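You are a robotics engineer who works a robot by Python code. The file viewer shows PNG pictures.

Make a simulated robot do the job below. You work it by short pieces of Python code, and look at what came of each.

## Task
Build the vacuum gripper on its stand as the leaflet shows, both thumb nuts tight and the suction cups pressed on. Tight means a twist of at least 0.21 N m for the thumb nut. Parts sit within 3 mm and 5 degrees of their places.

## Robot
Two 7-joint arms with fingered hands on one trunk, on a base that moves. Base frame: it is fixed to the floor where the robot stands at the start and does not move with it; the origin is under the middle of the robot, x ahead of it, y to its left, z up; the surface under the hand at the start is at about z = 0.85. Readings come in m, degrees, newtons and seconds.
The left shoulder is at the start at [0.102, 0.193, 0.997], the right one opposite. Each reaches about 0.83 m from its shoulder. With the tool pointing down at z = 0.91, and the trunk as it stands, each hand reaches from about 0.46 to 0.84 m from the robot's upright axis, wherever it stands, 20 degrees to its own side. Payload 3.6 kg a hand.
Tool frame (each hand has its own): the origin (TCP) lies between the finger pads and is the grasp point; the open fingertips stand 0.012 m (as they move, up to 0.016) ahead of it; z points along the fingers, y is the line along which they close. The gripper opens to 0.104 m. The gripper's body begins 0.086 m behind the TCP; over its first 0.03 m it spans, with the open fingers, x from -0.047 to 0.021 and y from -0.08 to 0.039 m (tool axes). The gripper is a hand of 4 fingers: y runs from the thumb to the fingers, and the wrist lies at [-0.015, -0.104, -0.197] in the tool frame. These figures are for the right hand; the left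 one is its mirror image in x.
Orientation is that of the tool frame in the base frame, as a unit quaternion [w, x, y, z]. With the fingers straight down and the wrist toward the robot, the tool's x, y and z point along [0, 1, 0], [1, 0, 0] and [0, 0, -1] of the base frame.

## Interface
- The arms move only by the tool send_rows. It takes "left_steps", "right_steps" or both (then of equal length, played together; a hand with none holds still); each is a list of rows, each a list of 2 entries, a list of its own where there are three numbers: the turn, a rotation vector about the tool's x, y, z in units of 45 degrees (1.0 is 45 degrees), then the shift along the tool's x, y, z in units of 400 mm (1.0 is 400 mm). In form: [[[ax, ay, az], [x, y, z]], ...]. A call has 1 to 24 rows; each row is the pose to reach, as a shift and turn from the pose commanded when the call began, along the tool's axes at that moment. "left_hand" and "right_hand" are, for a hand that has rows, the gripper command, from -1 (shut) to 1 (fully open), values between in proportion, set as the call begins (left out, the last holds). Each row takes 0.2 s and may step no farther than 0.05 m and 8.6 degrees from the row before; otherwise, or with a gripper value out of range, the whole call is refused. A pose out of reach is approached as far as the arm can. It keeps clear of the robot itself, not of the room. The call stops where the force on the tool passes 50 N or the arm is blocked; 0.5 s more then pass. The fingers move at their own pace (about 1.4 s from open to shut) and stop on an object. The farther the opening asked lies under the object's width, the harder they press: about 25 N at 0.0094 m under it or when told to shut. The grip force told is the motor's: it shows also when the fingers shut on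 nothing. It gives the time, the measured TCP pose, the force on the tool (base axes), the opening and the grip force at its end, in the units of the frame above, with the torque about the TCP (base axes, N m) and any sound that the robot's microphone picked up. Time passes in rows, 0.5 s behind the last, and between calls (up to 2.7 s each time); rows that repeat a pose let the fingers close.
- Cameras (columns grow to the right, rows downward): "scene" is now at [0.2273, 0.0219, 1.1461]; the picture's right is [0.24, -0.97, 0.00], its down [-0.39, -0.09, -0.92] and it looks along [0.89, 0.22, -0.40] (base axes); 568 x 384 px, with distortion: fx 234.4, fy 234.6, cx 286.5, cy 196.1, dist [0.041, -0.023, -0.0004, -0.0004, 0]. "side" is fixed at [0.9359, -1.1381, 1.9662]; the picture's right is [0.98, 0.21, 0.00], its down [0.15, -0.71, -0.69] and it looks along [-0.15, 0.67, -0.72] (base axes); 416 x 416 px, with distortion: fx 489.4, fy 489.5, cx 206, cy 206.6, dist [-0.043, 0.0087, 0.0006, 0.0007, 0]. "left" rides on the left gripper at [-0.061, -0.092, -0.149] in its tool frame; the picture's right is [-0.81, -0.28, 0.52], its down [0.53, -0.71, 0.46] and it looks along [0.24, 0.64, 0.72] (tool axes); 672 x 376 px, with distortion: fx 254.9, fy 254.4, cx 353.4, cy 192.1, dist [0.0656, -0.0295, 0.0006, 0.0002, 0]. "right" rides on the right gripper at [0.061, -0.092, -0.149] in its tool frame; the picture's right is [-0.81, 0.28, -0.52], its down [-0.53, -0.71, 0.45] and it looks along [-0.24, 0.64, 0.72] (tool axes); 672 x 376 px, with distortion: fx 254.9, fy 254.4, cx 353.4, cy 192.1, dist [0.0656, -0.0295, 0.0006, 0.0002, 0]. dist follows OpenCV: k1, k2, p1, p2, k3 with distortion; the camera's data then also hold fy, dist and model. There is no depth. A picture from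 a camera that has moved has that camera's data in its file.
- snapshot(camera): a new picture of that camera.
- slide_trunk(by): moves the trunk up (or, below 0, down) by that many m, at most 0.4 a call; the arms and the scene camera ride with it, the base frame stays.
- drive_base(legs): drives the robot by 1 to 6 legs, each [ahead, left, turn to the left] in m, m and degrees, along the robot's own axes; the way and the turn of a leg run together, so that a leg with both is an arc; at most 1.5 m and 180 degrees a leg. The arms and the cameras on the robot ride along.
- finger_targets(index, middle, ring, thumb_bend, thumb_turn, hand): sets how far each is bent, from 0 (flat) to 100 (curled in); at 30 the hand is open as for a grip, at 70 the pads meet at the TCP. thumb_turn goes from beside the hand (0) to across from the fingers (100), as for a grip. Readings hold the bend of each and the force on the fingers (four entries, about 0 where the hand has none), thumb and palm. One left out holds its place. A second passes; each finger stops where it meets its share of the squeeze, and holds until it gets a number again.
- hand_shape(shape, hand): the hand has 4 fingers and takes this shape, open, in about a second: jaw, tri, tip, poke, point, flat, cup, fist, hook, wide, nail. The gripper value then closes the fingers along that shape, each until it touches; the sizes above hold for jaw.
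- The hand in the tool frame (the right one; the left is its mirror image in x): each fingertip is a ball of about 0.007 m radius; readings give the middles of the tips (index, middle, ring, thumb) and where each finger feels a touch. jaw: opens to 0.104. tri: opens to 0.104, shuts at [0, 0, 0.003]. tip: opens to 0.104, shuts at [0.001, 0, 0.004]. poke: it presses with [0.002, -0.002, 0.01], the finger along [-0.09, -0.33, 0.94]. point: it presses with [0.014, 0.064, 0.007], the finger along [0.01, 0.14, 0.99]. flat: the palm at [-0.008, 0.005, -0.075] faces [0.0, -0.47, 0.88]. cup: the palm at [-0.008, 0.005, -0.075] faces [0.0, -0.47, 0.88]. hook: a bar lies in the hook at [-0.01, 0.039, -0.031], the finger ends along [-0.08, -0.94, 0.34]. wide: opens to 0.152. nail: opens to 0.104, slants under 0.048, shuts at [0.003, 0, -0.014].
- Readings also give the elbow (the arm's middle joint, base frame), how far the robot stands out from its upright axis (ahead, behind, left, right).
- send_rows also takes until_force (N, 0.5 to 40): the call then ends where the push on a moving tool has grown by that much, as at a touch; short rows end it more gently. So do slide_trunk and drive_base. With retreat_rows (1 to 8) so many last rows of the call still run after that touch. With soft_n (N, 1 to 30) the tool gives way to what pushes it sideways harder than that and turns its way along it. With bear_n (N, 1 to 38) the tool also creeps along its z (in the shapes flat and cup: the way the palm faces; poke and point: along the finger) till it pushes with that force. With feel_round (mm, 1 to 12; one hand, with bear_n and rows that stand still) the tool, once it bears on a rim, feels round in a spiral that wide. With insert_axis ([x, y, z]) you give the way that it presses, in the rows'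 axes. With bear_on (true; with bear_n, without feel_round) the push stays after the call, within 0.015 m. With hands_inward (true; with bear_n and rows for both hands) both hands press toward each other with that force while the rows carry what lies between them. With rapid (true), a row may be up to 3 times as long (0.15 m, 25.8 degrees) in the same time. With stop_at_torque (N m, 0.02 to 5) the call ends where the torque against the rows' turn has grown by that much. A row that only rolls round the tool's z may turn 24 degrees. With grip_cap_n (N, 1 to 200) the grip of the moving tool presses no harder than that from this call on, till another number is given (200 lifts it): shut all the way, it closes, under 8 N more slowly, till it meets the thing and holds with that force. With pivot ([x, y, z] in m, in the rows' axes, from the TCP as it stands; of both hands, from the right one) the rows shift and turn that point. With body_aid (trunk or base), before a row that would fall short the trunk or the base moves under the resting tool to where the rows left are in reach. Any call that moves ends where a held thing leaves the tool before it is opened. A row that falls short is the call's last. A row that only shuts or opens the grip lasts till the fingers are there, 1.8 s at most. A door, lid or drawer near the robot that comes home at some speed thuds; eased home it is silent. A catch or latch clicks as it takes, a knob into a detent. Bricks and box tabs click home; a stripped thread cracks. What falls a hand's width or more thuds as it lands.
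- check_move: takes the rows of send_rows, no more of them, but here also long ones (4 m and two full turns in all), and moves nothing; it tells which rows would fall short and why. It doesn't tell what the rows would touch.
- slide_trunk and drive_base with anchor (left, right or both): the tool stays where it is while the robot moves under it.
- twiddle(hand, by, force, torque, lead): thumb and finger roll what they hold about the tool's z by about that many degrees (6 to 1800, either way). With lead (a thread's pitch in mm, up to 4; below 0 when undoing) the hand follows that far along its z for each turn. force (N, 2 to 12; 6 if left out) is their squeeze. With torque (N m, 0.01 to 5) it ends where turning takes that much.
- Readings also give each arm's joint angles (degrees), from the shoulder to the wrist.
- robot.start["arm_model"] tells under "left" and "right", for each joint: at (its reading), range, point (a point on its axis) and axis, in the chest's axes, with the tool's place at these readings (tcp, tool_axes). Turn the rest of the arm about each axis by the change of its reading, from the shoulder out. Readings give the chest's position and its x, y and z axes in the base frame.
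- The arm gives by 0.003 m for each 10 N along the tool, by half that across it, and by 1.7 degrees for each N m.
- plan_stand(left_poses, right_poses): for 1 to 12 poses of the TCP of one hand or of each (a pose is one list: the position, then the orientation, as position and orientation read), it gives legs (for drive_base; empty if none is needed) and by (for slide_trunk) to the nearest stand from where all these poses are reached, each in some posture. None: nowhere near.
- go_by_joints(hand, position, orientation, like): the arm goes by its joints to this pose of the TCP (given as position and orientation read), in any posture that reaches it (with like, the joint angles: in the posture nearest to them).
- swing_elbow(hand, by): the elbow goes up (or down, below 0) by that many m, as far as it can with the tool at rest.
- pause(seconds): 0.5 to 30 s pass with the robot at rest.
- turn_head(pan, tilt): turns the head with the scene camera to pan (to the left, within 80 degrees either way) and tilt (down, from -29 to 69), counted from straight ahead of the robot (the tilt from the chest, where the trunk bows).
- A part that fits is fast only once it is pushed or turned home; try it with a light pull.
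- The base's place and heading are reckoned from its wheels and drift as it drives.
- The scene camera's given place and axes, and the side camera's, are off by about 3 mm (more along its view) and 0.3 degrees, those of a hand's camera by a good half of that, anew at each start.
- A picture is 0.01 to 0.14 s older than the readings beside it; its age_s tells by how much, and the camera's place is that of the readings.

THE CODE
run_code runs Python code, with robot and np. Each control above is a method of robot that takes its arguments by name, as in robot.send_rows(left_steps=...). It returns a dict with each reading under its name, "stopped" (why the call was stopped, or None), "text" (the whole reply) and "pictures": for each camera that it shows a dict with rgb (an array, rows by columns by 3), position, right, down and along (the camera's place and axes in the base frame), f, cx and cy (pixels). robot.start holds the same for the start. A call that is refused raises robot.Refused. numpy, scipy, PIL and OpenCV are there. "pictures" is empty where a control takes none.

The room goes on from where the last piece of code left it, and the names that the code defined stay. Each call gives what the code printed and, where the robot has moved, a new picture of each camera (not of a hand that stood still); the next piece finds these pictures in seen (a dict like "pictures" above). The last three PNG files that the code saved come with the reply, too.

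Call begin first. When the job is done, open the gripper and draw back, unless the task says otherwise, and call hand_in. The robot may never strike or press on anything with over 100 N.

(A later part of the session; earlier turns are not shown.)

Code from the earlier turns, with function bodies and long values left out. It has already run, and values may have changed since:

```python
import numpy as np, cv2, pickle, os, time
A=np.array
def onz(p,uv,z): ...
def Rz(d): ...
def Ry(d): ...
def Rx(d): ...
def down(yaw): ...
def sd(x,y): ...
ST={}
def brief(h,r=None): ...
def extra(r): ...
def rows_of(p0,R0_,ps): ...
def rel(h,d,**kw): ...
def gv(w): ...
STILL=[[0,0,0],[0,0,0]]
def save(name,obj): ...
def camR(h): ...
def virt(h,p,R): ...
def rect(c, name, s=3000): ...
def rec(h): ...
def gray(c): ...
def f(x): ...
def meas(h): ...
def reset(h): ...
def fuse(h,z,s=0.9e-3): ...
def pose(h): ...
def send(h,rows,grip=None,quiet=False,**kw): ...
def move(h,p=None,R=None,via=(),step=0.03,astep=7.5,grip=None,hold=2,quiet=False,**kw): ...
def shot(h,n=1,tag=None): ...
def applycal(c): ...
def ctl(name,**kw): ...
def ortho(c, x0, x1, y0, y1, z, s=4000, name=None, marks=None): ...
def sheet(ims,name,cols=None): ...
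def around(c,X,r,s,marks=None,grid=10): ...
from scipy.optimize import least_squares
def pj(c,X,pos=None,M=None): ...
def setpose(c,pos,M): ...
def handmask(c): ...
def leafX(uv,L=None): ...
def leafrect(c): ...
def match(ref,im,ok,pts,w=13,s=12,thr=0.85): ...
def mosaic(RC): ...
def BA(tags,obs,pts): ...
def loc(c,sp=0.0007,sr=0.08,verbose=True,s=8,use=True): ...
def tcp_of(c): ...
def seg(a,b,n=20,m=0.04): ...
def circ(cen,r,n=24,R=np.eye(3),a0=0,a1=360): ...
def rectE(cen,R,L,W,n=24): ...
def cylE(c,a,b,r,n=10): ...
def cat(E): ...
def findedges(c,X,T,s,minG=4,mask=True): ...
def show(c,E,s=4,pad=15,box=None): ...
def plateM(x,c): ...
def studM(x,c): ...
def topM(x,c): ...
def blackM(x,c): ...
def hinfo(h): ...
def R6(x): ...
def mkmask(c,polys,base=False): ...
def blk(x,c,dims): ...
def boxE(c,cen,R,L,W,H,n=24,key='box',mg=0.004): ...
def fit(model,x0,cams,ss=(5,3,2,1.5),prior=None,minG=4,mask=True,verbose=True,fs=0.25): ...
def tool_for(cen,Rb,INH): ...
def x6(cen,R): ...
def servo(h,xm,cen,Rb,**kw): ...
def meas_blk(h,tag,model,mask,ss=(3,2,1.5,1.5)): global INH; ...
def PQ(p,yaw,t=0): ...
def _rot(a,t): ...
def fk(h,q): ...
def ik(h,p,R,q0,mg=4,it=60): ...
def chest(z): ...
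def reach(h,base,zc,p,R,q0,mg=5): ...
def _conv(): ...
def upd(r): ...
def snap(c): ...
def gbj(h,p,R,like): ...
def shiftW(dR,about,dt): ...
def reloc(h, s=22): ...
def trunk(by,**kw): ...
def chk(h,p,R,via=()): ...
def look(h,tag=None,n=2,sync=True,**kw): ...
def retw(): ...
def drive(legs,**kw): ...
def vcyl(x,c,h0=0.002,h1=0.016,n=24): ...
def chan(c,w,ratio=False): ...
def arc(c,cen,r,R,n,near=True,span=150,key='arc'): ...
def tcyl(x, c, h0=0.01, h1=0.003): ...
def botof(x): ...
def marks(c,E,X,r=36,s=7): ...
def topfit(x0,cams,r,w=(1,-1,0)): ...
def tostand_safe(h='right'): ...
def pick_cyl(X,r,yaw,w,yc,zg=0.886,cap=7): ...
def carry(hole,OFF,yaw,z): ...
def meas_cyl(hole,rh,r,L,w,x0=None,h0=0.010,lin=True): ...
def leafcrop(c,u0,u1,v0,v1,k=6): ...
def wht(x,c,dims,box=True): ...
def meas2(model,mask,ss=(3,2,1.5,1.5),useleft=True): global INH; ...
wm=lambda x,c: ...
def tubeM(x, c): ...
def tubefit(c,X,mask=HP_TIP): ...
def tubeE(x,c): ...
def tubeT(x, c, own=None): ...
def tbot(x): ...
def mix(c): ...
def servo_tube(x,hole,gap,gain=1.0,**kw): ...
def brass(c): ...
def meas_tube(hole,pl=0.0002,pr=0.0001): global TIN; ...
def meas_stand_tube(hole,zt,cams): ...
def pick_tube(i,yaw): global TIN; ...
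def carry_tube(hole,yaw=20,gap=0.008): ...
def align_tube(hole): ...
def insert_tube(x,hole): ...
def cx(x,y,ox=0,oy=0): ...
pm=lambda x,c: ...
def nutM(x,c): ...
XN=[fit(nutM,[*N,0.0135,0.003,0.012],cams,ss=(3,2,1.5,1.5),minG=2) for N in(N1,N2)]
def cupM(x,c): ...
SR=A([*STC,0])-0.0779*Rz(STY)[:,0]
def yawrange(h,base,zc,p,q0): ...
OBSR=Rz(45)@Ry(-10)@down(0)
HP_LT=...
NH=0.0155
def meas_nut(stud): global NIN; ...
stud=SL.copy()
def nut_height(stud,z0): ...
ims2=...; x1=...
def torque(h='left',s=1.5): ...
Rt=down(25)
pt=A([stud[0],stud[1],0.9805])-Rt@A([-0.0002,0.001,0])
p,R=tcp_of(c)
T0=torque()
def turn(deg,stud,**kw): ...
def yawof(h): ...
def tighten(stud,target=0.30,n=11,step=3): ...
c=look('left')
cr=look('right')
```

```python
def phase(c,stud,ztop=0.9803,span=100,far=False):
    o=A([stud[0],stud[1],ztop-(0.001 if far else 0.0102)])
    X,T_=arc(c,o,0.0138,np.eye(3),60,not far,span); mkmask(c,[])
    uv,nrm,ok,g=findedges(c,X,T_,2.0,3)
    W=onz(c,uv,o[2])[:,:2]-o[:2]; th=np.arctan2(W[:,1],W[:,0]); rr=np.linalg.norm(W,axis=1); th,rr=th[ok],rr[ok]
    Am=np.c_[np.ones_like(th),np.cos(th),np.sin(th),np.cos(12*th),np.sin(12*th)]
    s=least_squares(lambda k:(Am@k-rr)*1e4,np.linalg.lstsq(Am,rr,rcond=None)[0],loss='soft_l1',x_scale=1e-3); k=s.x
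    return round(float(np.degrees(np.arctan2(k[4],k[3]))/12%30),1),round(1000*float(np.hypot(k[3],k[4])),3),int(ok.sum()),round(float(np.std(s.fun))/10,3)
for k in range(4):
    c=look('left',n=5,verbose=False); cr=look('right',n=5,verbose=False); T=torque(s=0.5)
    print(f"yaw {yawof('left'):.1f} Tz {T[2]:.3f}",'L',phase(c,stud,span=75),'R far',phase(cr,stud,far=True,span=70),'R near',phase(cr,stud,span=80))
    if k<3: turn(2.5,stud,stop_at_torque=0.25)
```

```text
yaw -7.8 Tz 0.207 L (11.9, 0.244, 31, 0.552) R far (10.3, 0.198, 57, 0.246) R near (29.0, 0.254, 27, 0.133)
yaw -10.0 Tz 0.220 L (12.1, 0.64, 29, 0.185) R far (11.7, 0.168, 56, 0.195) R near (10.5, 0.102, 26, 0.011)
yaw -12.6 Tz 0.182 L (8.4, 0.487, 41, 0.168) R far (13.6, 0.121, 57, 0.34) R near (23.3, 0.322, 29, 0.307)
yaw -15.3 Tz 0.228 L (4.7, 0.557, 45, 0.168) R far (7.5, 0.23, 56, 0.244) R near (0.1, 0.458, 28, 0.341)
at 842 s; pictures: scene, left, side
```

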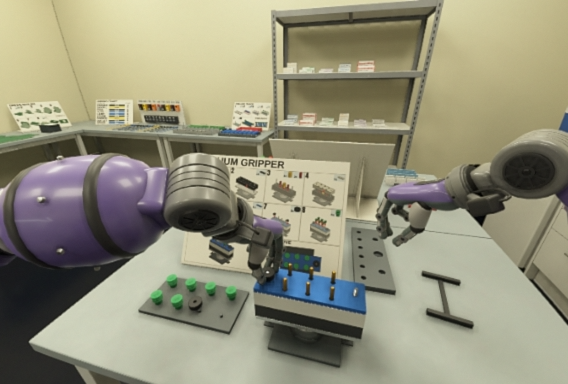

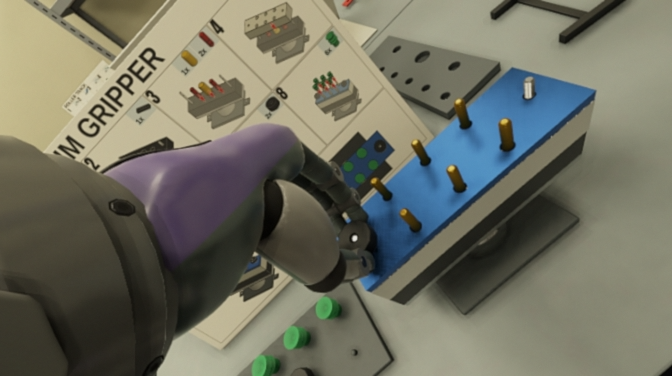

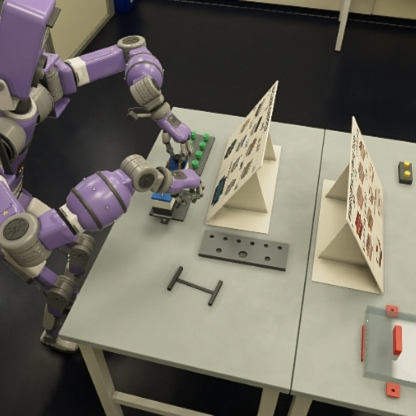

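```python
def regrip(stud,yaw=25):
    send('left',[STILL]*6,grip=gv(0.035),quiet=True)
    c=look('left',n=4,verbose=False); print('open phase',phase(c,stud,span=110))
    Rt=down(yaw); pt=A([stud[0],stud[1],0.9805])-Rt@A([-0.0002,0.001,0]); p,R=pose('left')
    move('left',pt,Rt,astep=4,quiet=True)
    for k in range(2):
        c=look('left',n=4,verbose=False); p,R=tcp_of(c); e=pt-p
        if np.linalg.norm(e)<0.0007: break
        rel('left',0.6*e,quiet=True)
    print('stud in tool',R.T@(A([stud[0],stud[1],0.9803])-p),'phase',phase(c,stud,span=110))
    send('left',[STILL]*8,grip=-1,grip_cap_n=25,quiet=True); print('gripped',torque(s=0.5))
regrip(stud)
T=tighten(stud,0.30,n=12)
c=look('left',n=4,verbose=False); print(phase(c,stud,span=75))
```

```text
open phase (11.5, 0.125, 37, 0.332)
stud in tool [0.0003 0.0011 0.0004] phase (25.0, 0.436, 24, 0.145)
gripped [ 0.0133 -0.04    0.005   0.7167  0.     -0.1167]
yaw 22.2 Tz 0.073 F [-1.5  1.6 -0.1] gf 25.0 w 0.0184 [8.1, 14.2, 0.0, 0.0, 23.1, 0.0]
yaw 19.4 Tz 0.140 F [-0.4 -0.6 -0.3] gf 24.9 w 0.0182 [8.0, 13.4, 0.0, 0.0, 23.1, 0.0]
yaw 16.4 Tz 0.172 F [-0.8 -0.8 -0.1] gf 24.9 w 0.0182 [7.4, 13.7, 0.1, 0.1, 23.5, 0.0]
yaw 13.5 Tz 0.238 F [-0.8 -3.7 -0.1] gf 25.0 w 0.0188 [8.1, 13.2, 0.0, 0.1, 24.3, 0.1]
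yaw 10.6 Tz 0.252 F [-0.5 -2.6  0.3] gf 24.7 w 0.0187 [7.6, 13.9, 0.0, 0.0, 23.6, 0.0]
yaw 7.6 Tz 0.235 F [-0.2 -3.7 -0.6] gf 25.1 w 0.0187 [9.8, 13.5, 0.0, 0.1, 23.6, 0.1]
yaw 4.5 Tz 0.280 F [-0.8 -2.7  0.4] gf 25.0 w 0.0188 [7.9, 14.2, 0.0, 0.0, 24.4, 0.0]
yaw 1.4 Tz 0.273 F [ 0.  -3.8 -0.1] gf 24.9 w 0.0184 [7.5, 14.1, 0.0, 0.0, 23.5, 0.0]
yaw -1.4 Tz 0.287 F [-0.6 -3.6 -0.1] gf 24.6 w 0.0186 [8.4, 15.5, 0.1, 0.0, 25.0, 0.1]
yaw -4.6 Tz 0.248 F [-0.7 -2.8  0.2] gf 24.9 w 0.0188 [8.9, 14.0, 0.0, 0.0, 24.5, 0.0]
yaw -7.4 Tz 0.293 F [-1.1 -3.2  0.1] gf 24.1 w 0.0185 [9.2, 14.2, 0.0, 0.0, 25.3, 0.1]
yaw -10.6 Tz 0.287 F [-1.1 -2.9  0.1] gf 24.8 w 0.0177 [8.0, 13.3, 0.0, 0.1, 24.4, 0.1]
(12.7, 0.129, 45, 0.324)
at 907 s; pictures: scene, left, side
```

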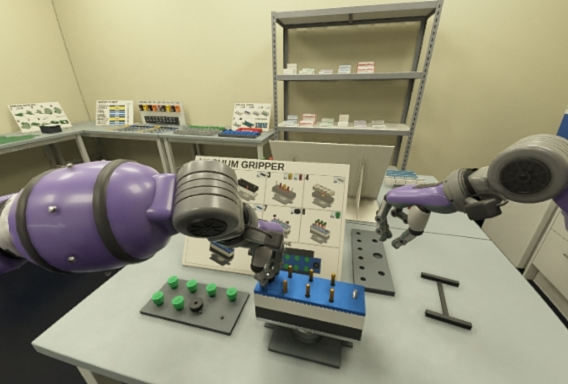

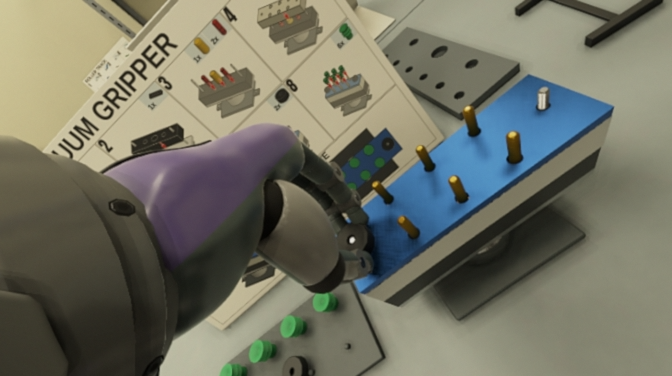

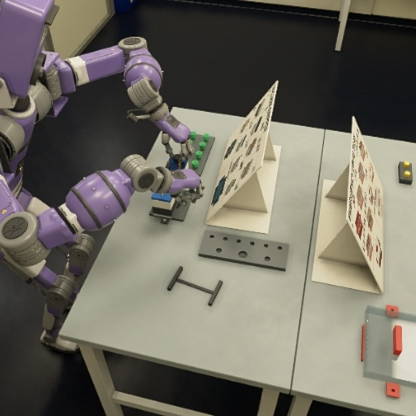

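```python
send('left',[STILL]*6,grip=gv(0.036),grip_cap_n=200)
rel('left',[0,0,0.05],step=0.012)
p,R=pose('left')
Rt=down(0); N=XN[1]; print(XN)
pt=A([N[0],N[1],0.93])
move('left',pt,Rt,via=[(A([N[0],N[1],p[2]]),Rt)],grip=gv(0.037))
c=look('left',n=4); mkmask(c,[HP_LT] if isinstance(HP_LT[0][0],(int,float,np.integer,np.floating)) else HP_LT)
x=fit(nutM,[N[0],N[1],0.8736,0.0138,0.003,0.0108],[c],ss=(3,2,1.5,1.5),prior=[.003,.003,.0002,.0003,.0003,.0003],minG=2)
sheet([marks(c,nutM(x,c),x[:3],45,8)],'a.png')
hinfo('left')
```

```text
l t=910.8 p=[ 0.6087 -0.032   0.9809] yaw=-11.0 tilt=0.3 F=[1.0, 0.0, -0.7] T=[0.03, 0.0, -0.01] w=0.0357 gf=0.0
   >> left joints allow a turn about the tool's z of: [210.0, -140.0]
l t=912.3 p=[ 0.6088 -0.0318  1.0309] yaw=-11.0 tilt=0.3 F=[-0.3, 0.6, -1.2] T=[0.0, -0.02, -0.02] w=0.0357 gf=0.0
   >> left joints allow a turn about the tool's z of: [200.0, -150.0]
[array([0.5928, 0.0857, 0.8737, 0.0139, 0.0031, 0.0104]), array([0.6061, 0.1308, 0.8735, 0.0138, 0.0031, 0.0108])]
l t=915.0 p=[0.6066 0.1304 0.9306] yaw=-0.1 tilt=0.3 F=[0.4, -0.5, -0.4] T=[-0.01, -0.02, 0.01] w=0.0371 gf=0.1
   >> left joints allow a turn about the tool's z of: [200.0, -130.0]
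loc left 36 dp [ 0.76 -0.3   0.13] dr [ 0.02 -0.02 -0.03] res 0.03 sd [0.13 0.26 0.26]
fit [0.60597, 0.13065, 0.8736, 0.01362, 0.00317, 0.01081] n 57 med 0.129 inl 0.91 sd [0.0001, 9e-05, 0.00017, 6e-05, 8e-05, 0.0002]
  tips [[-0.0077, 0.0258, 0.0042], [0.0088, 0.0248, 0.0037], [0.0251, -0.0071, -0.0562], [0.0004, -0.0275, 0.0031]] ff [0.1, 0.0, 0.1, 0.1, 0.1, 0.0] bend [56.0, 56.0, 95.0, 55.0, 100.0]
at 915 s; pictures: scene, left, side, a.png
```

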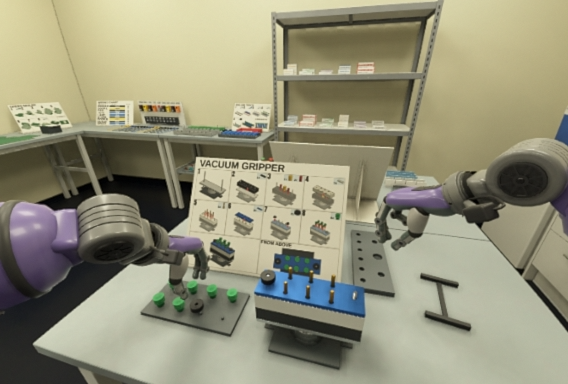

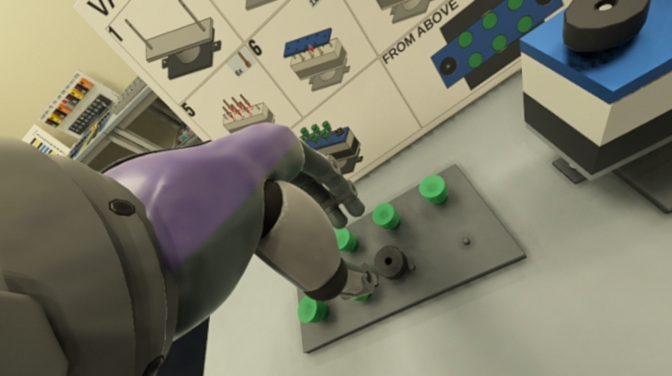

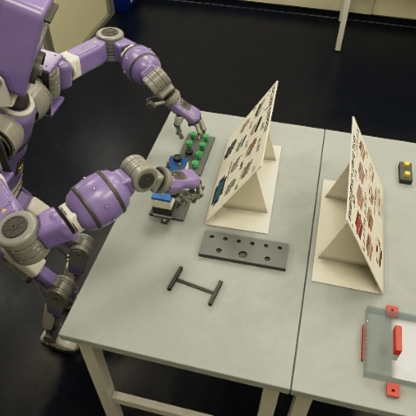

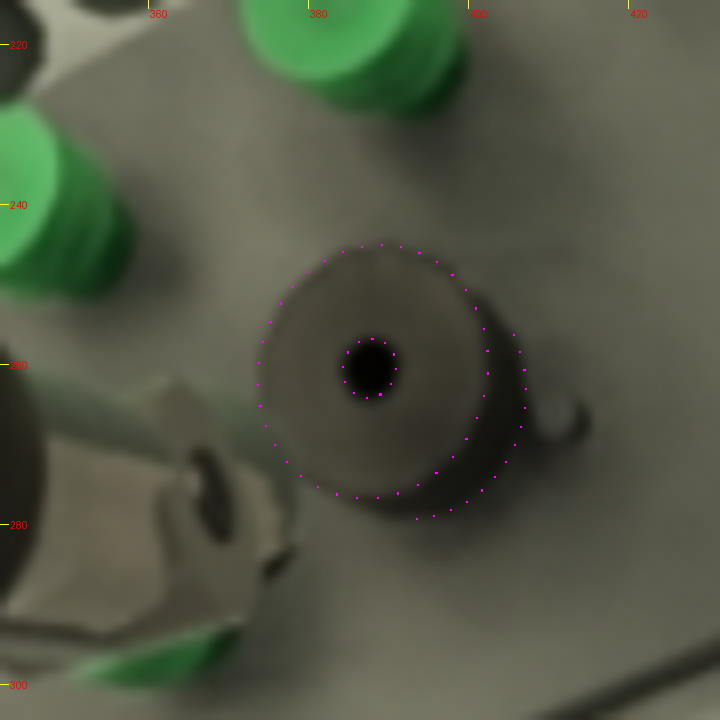

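```python
N=x[:3].copy(); Rt=down(27)
pt=A([N[0],N[1],0.899])-Rt@A([0,0.0015,0])
move('left',pt,Rt,grip=gv(0.033),step=0.012)
c=look('left',n=4); p,R=tcp_of(c); print(p,pt-p); hinfo('left')
ims=[around(c,N,70,5)]
r=move('left',A([pt[0],pt[1],0.882]),Rt,step=0.003,until_force=1.5)
c=look('left',n=4); p,R=tcp_of(c); print(p,pt-p); hinfo('left')
ims.append(around(c,N,70,5)); sheet(ims,'a.png')
```

```text
l t=916.2 p=[0.6047 0.1302 0.8989] yaw=27.4 tilt=0.2 F=[-0.8, -0.3, 0.5] T=[0.01, 0.01, 0.0] w=0.0347 gf=0.0
   >> left joints allow a turn about the tool's z of: [230.0, -100.0]
loc left 19 dp [-0.21  0.4   0.37] dr [-0.04 -0.02  0.09] res 0.054 sd [0.19 0.26 0.23]
[0.6042 0.1306 0.8992] [ 0.0004 -0.0007 -0.0002]
  tips [[-0.0074, 0.0224, 0.0044], [0.0095, 0.025, 0.0041], [0.0251, -0.0071, -0.0562], [0.0004, -0.0248, 0.0033]] ff [0.0, 0.1, 0.0, 0.1, 0.1, 0.0] bend [57.0, 57.0, 95.0, 57.0, 100.0]
l t=918.3 p=[0.6039 0.1304 0.8826] yaw=26.8 tilt=0.3 F=[-0.5, 0.4, -0.6] T=[0.0, -0.01, 0.01] w=0.0337 gf=0.1 STOP:stopped in row 8 (left hand): the force on the tool changed by as much as was asked; the commanded pose now lies on the row's line, as far along as the tool got
   >> left joints allow a turn about the tool's z of: [230.0, -100.0] | stopped in row 8 (left hand): the force on the tool changed by as much as was asked; the commanded pose now lies on the row's line, as far along as the tool got
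loc left 16 dp [ 0.91 -0.56  0.15] dr [-0.12 -0.06  0.04] res 0.053 sd [0.19 0.26 0.24]
[0.6046 0.1294 0.8823] [0.     0.0006 0.0167]
  tips [[-0.0074, 0.0224, 0.0044], [0.0095, 0.025, 0.0041], [0.0251, -0.0071, -0.0562], [0.0004, -0.0248, 0.0033]] ff [0.0, 0.1, 0.0, 0.1, 0.0, 0.0] bend [57.0, 57.0, 95.0, 57.0, 100.0]
at 918 s; pictures: scene, left, side, a.png
```

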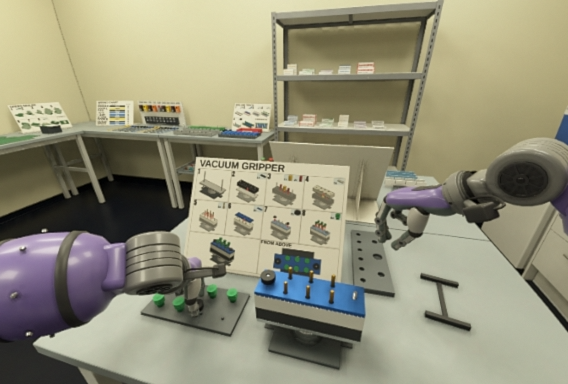

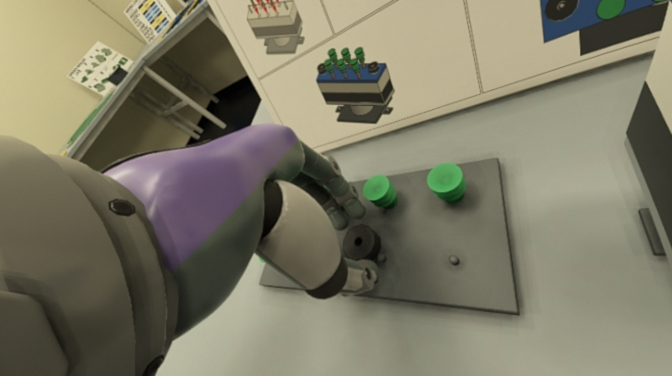

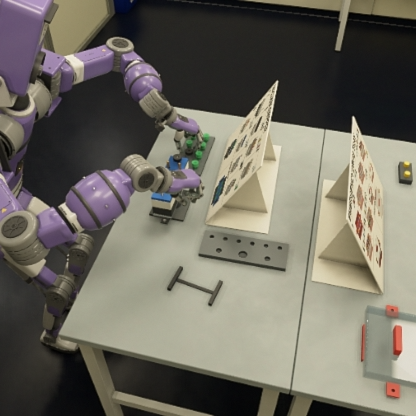

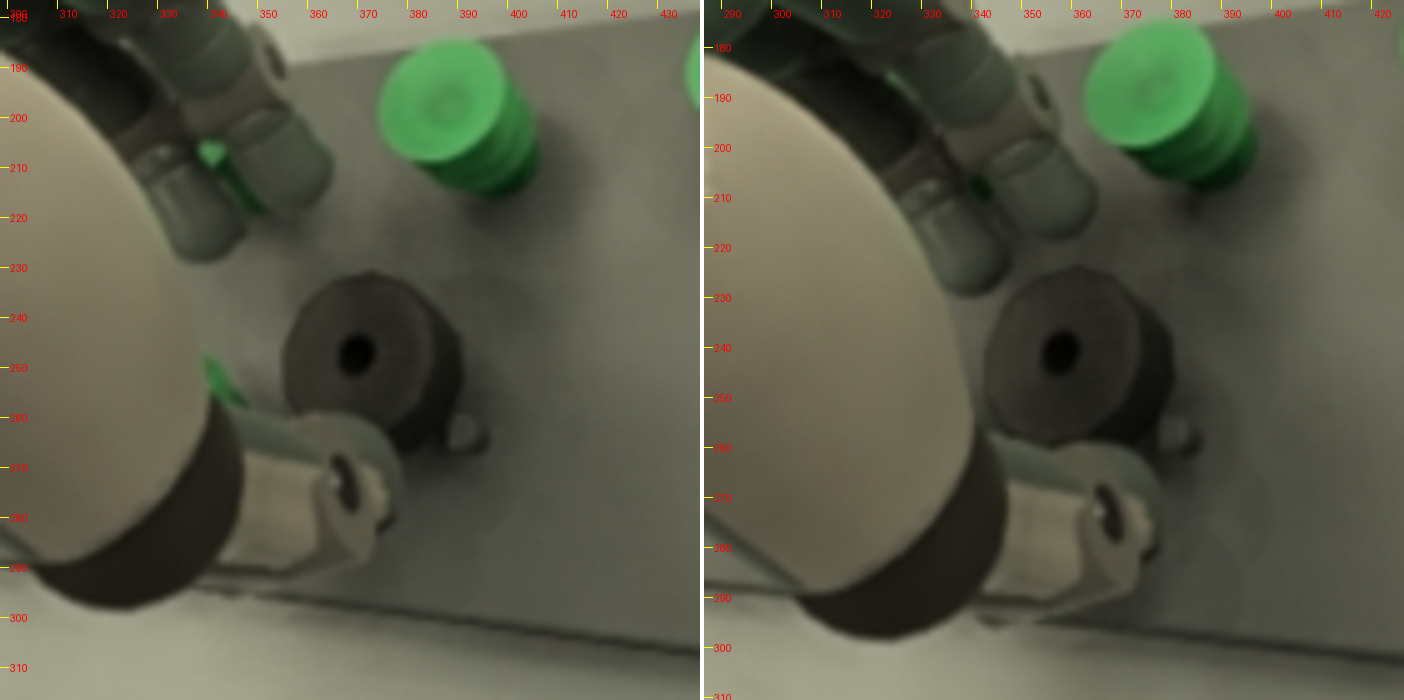

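```python
p,R=pose('left')
r=move('left',A([pt[0],pt[1],0.8718]),Rt,step=0.002,until_force=2.5)
c=look('left',n=4); p,R=tcp_of(c); print(p,pt-p); hinfo('left')
ims=[around(c,N,70,5)]
sheet(ims,'a.png')
```

```text
l t=920.0 p=[0.6047 0.13   0.8718] yaw=26.9 tilt=0.0 F=[0.0, 0.5, 0.3] T=[-0.03, 0.03, 0.02] w=0.0337 gf=0.1
   >> left joints allow a turn about the tool's z of: [230.0, -100.0]
loc left 14 dp [-0.08  0.19  0.05] dr [ 0.08 -0.07 -0.01] res 0.06 sd [0.26 0.26 0.31]
[0.6055 0.13   0.872 ] [-0.0008 -0.      0.027 ]
  tips [[-0.0074, 0.0224, 0.0044], [0.0088, 0.022, 0.0039], [0.0251, -0.0071, -0.0562], [0.0004, -0.0248, 0.0033]] ff [0.0, 0.1, 0.0, 0.1, 0.0, 0.0] bend [57.0, 57.0, 95.0, 57.0, 100.0]
at 920 s; pictures: scene, left, side, a.png
```

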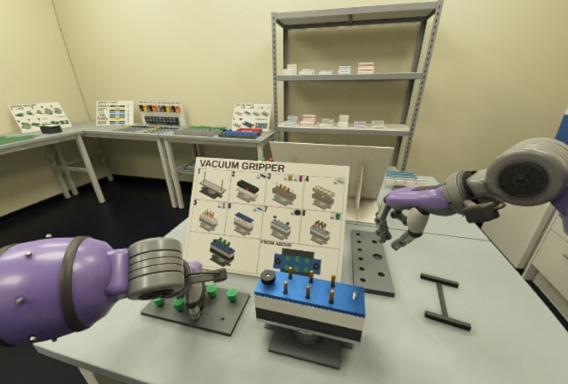

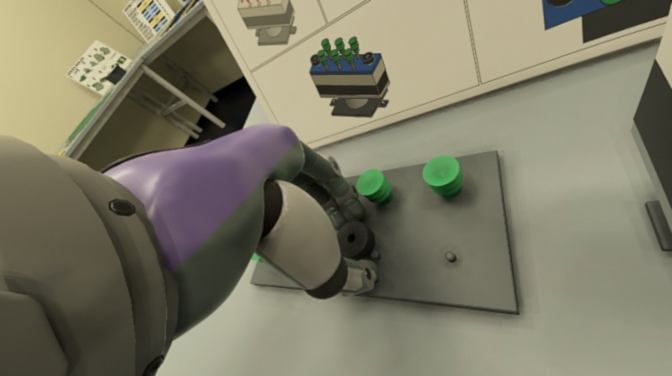

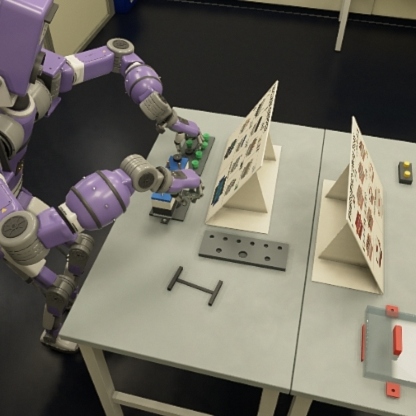

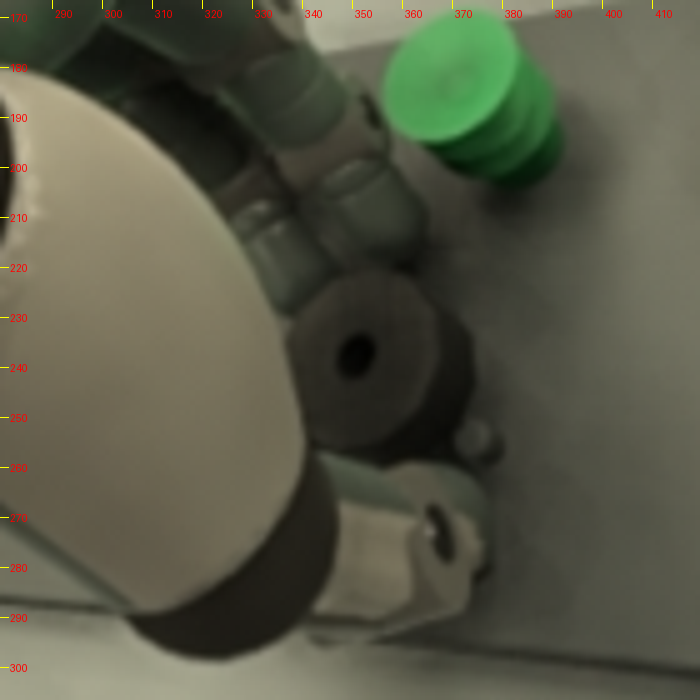

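```python
send('left',[STILL]*8,grip=-1,grip_cap_n=8); hinfo('left')
c=look('left',n=4); mkmask(c,[]); p,R=tcp_of(c)
def M(x,c): return [circ(x[:3],x[3],20),arc(c,A([x[0],x[1],x[2]-0.0108]),0.0138,np.eye(3),10,True,70)]
x=fit(M,[N[0],N[1],0.8736,0.003],[c],ss=(3,2,1.5,1.5),prior=[.002,.002,.0001,.0003],minG=2)
NIN=(R.T@(x[:3]+[0,0,0.0005]-p),A([0,0,-1.])); print(NIN)
ims=[marks(c,M(x,c),x[:3],45,7)]
rel('left',[0,0,0.03],step=0.006)
rel('left',[0,0,0.13],step=0.02); hinfo('left')
c=look('left',n=4); p,R=tcp_of(c); o=p+R@NIN[0]
ims.append(marks(c,M([*o,0.003],c),o,45,7)); sheet(ims,'a.png')
chk('right',A([0.69,-0.405,1.03]),OBSR)
```

```text
l t=922.5 p=[0.6055 0.13   0.872 ] yaw=26.8 tilt=0.1 F=[-0.1, -0.3, 0.3] T=[0.01, 0.01, 0.03] w=0.0213 gf=6.3
   >> left joints allow a turn about the tool's z of: [230.0, -100.0]
  tips [[-0.0082, 0.0173, 0.0042], [0.0089, 0.0169, 0.0043], [0.0243, -0.0051, -0.0643], [0.0002, -0.019, 0.0031]] ff [2.3, 2.7, 0.0, 0.0, 4.5, 0.0] bend [62.0, 63.0, 100.0, 62.0, 100.0]
loc left 14 dp [-0.61 -0.26 -0.5 ] dr [ 0.07 -0.01 -0.05] res 0.052 sd [0.26 0.25 0.31]
fit [0.60527, 0.1301, 0.87358, 0.00323] n 32 med 0.108 inl 0.97 sd [8e-05, 9e-05, 8e-05, 5e-05]
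(array([ 0.0001,  0.0002, -0.0023]), array([ 0.,  0., -1.]))
l t=924.1 p=[0.6051 0.13   0.9018] yaw=26.8 tilt=0.1 F=[-0.9, -0.2, 0.0] T=[0.02, 0.03, 0.0] w=0.0214 gf=7.6
   >> left joints allow a turn about the tool's z of: [230.0, -100.0]
l t=926.0 p=[0.6045 0.1303 1.0312] yaw=26.8 tilt=0.1 F=[-0.5, 0.8, -0.8] T=[-0.02, -0.02, 0.04] w=0.0208 gf=8.2
   >> left joints allow a turn about the tool's z of: [220.0, -120.0]
  tips [[-0.0082, 0.0173, 0.0042], [0.0094, 0.0161, 0.0031], [0.0249, -0.0037, -0.0654], [-0.0004, -0.0188, 0.0027]] ff [3.1, 3.4, 0.0, 0.1, 6.3, 0.0] bend [62.0, 64.0, 100.0, 62.0, 100.0]
loc left 70 dp [-0.43  0.12 -0.27] dr [0.04 0.05 0.01] res 0.032 sd [0.17 0.22 0.18]
every row is in reach
at 926 s; pictures: scene, left, side, a.png
```

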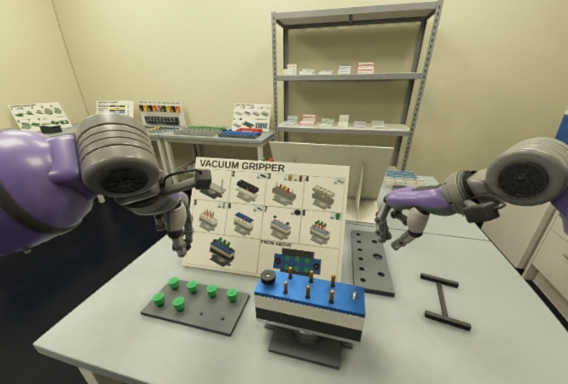

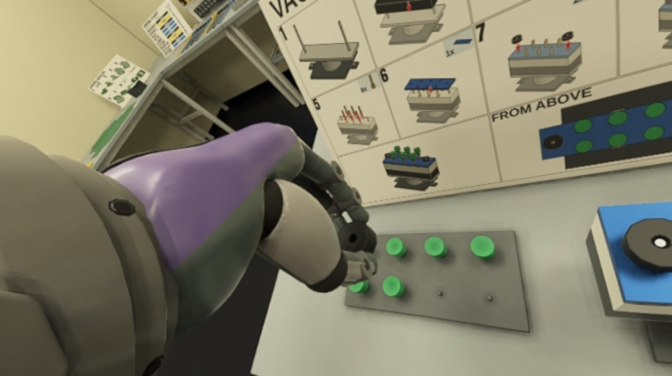

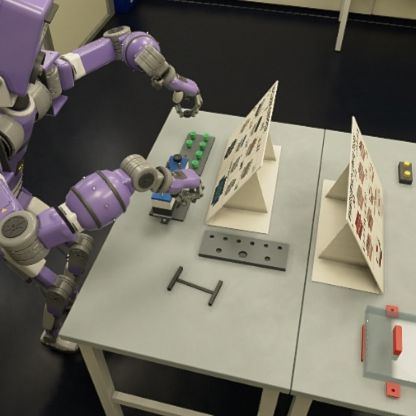

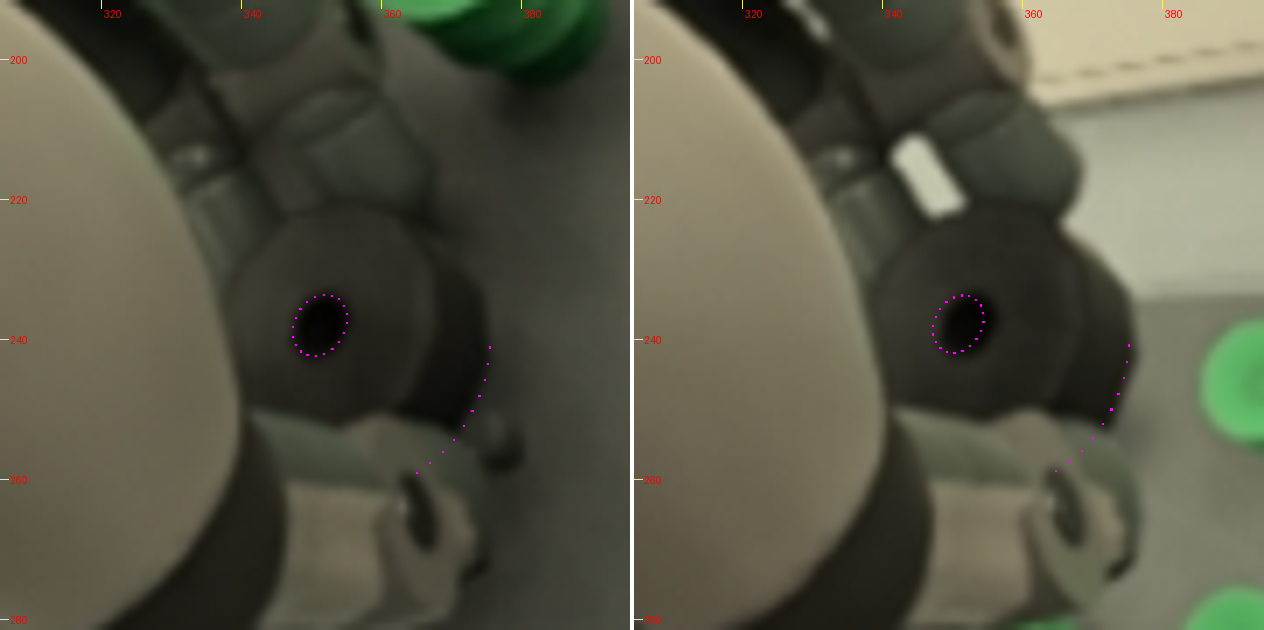

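```python
move('right',A([0.69,-0.405,1.03]),OBSR)
cr=look('right',n=4)
for yw in (15,0,-25):
    print(yw,end=' '); chk('left',A([SR[0],SR[1],0.98]),down(yw),via=[(A([SR[0],SR[1],1.04]),down(0))])
print(pj(cr,A([SR[0],SR[1],0.979])))
```

```text
r t=927.7 p=[ 0.6897 -0.4048  1.0301] yaw=45.0 tilt=10.1 F=[-0.3, -0.5, 0.1] T=[0.02, 0.02, -0.01] w=0.0077 gf=0.1
   >> right joints allow a turn about the tool's z of: [210.0, -80.0]
loc right 50 dp [-1.04  0.41 -0.32] dr [ 0.11 -0.13  0.  ] res 0.065 sd [0.33 0.21 0.29]
15 every row is in reach
0 every row is in reach
-25 every row is in reach
[[141.8769  70.3155]]
at 928 s; pictures: scene, right, side
```

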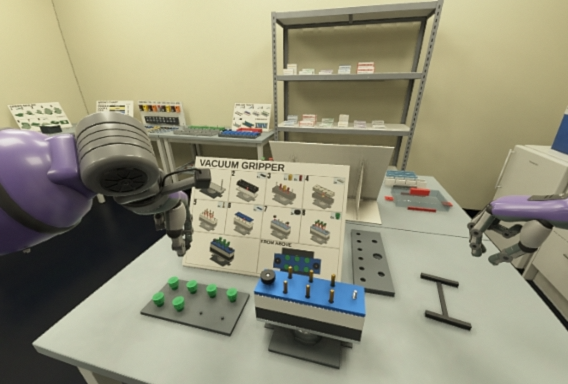

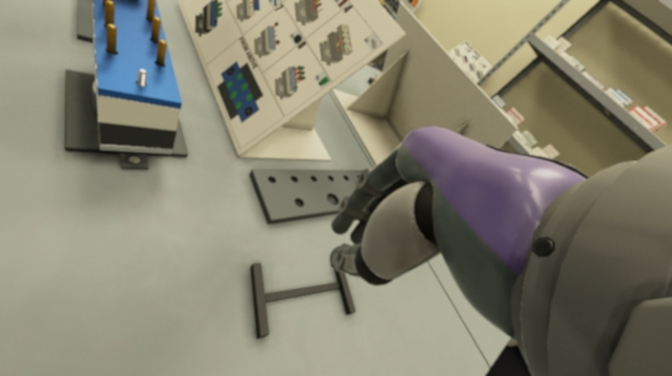

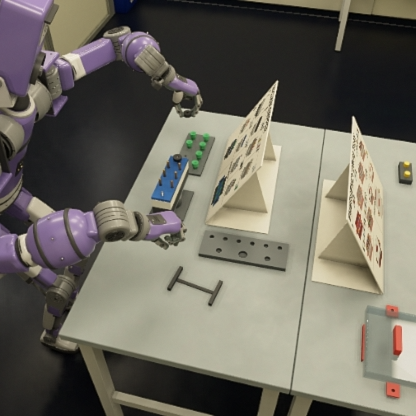

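```python
stud=SR
Rt=down(-3); p,R=pose('left')
ph=A([stud[0],stud[1],0.979+NH+0.009])-Rt@NIN[0]
move('left',A([ph[0],ph[1],1.04]),Rt,via=[(A([p[0],p[1]-0.03,1.045]),R)])
move('left',ph,Rt,step=0.01)
b,ims=meas_nut(stud); sheet(ims,'a.png'); hinfo('left')
```

```text
l t=930.9 p=[ 0.6063 -0.187   1.0401] yaw=-3.1 tilt=0.2 F=[-1.1, 0.6, -0.7] T=[-0.01, 0.02, -0.03] w=0.0198 gf=7.9
   >> left joints allow a turn about the tool's z of: [160.0, -120.0]
l t=932.3 p=[ 0.605  -0.1861  1.001 ] yaw=-3.1 tilt=0.2 F=[-0.7, -0.2, 0.6] T=[0.01, 0.01, 0.02] w=0.0202 gf=8.1
   >> left joints allow a turn about the tool's z of: [180.0, -130.0]
fit [0.6052, -0.18594, 1.00198, 0.00318] n 62 med 0.261 inl 0.95 sd [9e-05, 0.00011, 0.00013, 6e-05]
  NIN [ 0.0001  0.0007 -0.0012] axis [ 0.004  -0.0004  1.    ] d mm [-0.1523 -0.3243 -7.4842]
  tips [[-0.0082, 0.0173, 0.0042], [0.0092, 0.0161, 0.0034], [0.0249, -0.0037, -0.0654], [0.0, -0.0187, 0.0032]] ff [3.0, 4.0, 0.0, 0.0, 6.9, 0.0] bend [62.0, 63.0, 100.0, 62.0, 100.0]
at 932 s; pictures: scene, left, side, a.png
```

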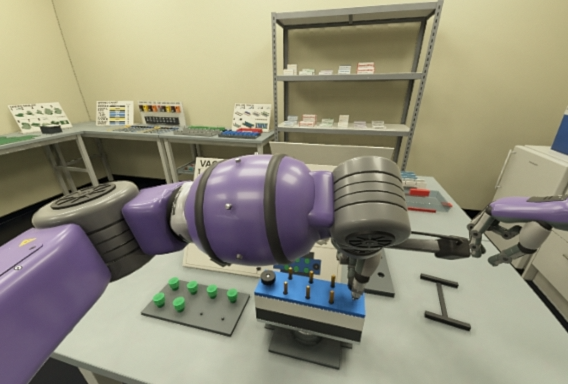

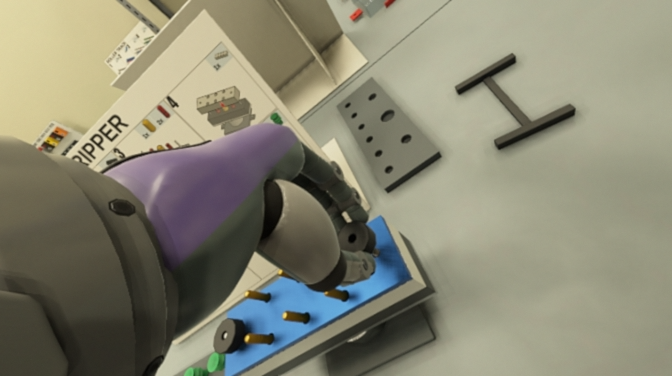

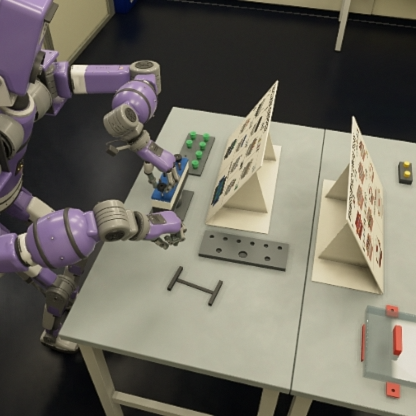

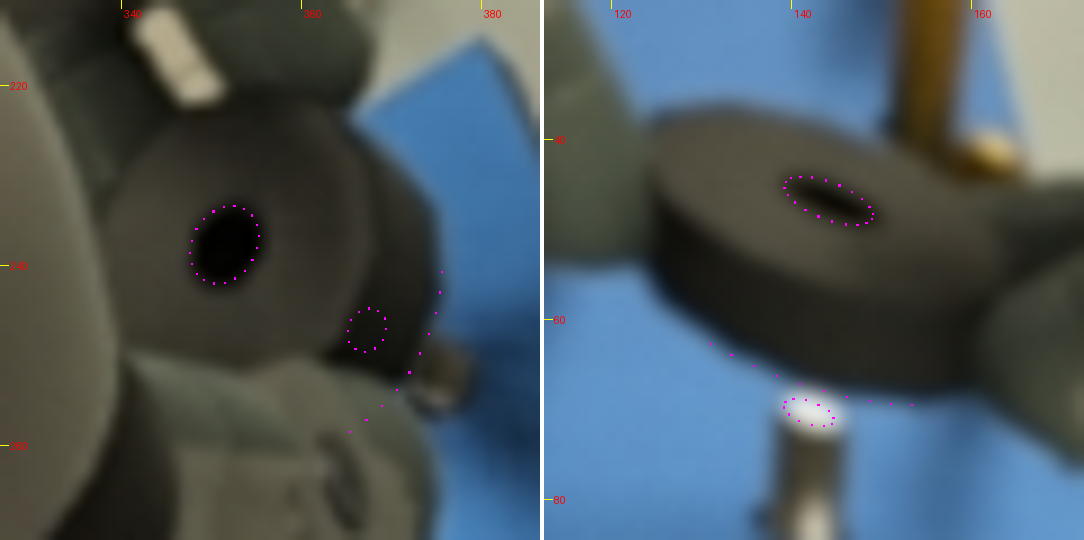

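```python
cl=look('left',n=8,verbose=False); cr=look('right',n=8,verbose=False); p,R=tcp_of(cl)
mkmask(cl,[[[300,250],[345,249],[362,250],[374,253],[380,280],[300,280]],[[300,200],[366,200],[367,224],[352,222],[340,231],[338,250],[300,250]]])
mkmask(cr,[[[100,20],[125,20],[125,56],[100,56]],[[159,44],[200,40],[200,90],[159,75]]])
def NM(x,c):
    Rn=Rx(x[3])@Ry(x[4]); o=A(x[:3]); z=Rn[:,2]
    return [circ(o,x[5],20,Rn),circ(o,0.0138,48,Rn),arc(c,o-x[6]*z,0.0138,Rn,20,True,130)]
x=fit(NM,[*(p+R@NIN[0]),0,0,0.003,0.0108],[cl,cr],ss=(2.5,2,1.5,1.5),prior=[.001,.001,.001,5,5,.0003,.0003],minG=1.5)
def br(c):
    d=dict(c); d['rgb']=(255*(c['rgb']/255.)**0.6).astype(np.uint8); return d
sheet([marks(br(c),NM(x,c),x[:3]-[0,0,0.005],30,12) for c in (cl,cr)],'a.png')
```

```text
fit [0.60528, -0.18574, 1.00175, -1.96405, -0.14461, 0.0032, 0.0105] n 109 med 0.159 inl 0.87 sd [7e-05, 9e-05, 8e-05, 0.25507, 0.5391, 6e-05, 0.0001]
at 932 s; pictures: a.png
```

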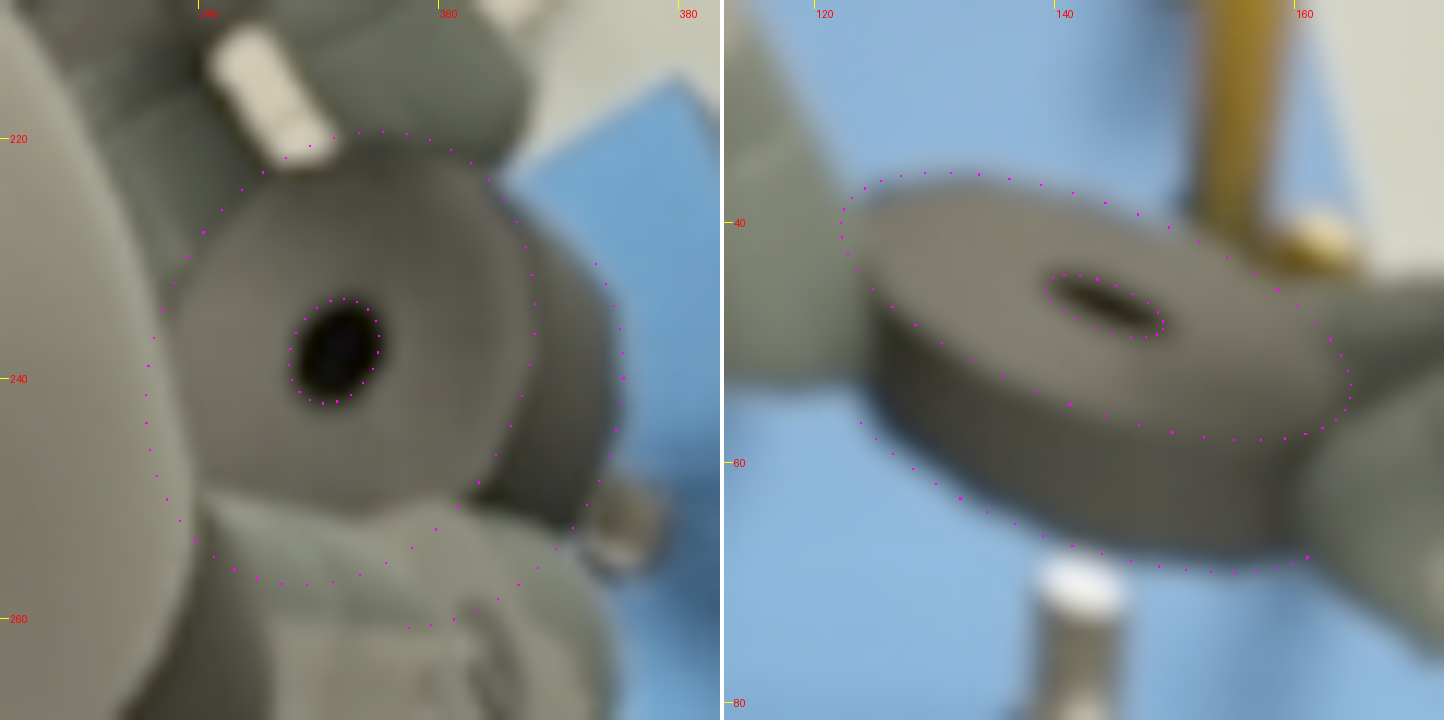

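```python
rel('left',[0,0,-0.005],step=0.002)
b,ims=meas_nut(stud)
r=rel('left',[0,0,-0.015],step=0.0005,until_force=2.5)
b,ims2=meas_nut(stud); sheet(ims+ims2,'a.png',2); hinfo('left'); print(torque(s=0.5))
```

```text
l t=933.4 p=[ 0.6045 -0.1861  0.9958] yaw=-3.2 tilt=0.2 F=[-0.3, -0.2, -0.7] T=[-0.01, -0.01, 0.0] w=0.0211 gf=7.7
   >> left joints allow a turn about the tool's z of: [180.0, -130.0]
fit [0.6054, -0.18601, 0.99779, 0.00307] n 61 med 0.248 inl 0.82 sd [8e-05, 0.00014, 0.00012, 6e-05]
  NIN [ 0.0001  0.0005 -0.0018] axis [ 0.0022 -0.001   1.    ] d mm [-0.3811 -0.2608 -3.2911]
l t=940.2 p=[ 0.6054 -0.1873  0.9828] yaw=-3.2 tilt=0.1 F=[0.5, 0.2, 0.6] T=[0.02, 0.0, -0.02] w=0.0204 gf=8.0 STOP:stopped in row 6 (left hand): the force on the tool changed by as much as was asked; the commanded pose now lies on the row's line, as far along as the tool got
   >> left joints allow a turn about the tool's z of: [210.0, -120.0] | stopped in row 6 (left hand): the force on the tool changed by as much as was asked; the commanded pose now lies on the row's line, as far along as the tool got
fit [0.605, -0.18634, 0.98478, 0.00327] n 61 med 0.269 inl 0.64 sd [0.00011, 0.00011, 0.00014, 5e-05]
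  NIN [ 0.0003  0.0003 -0.0017] axis [ 0.0018 -0.0008  1.    ] d mm [0.0175 0.0659 9.7225]
  tips [[-0.0082, 0.0173, 0.0042], [0.0092, 0.0161, 0.0034], [0.0249, -0.0037, -0.0654], [0.0003, -0.0193, 0.0033]] ff [3.1, 4.1, 0.0, 0.0, 7.2, 0.0] bend [62.0, 64.0, 100.0, 62.0, 100.0]
[ 0.0067 -0.015  -0.0067  0.     -0.1     1.1   ]
at 944 s; pictures: scene, left, side, a.png
```

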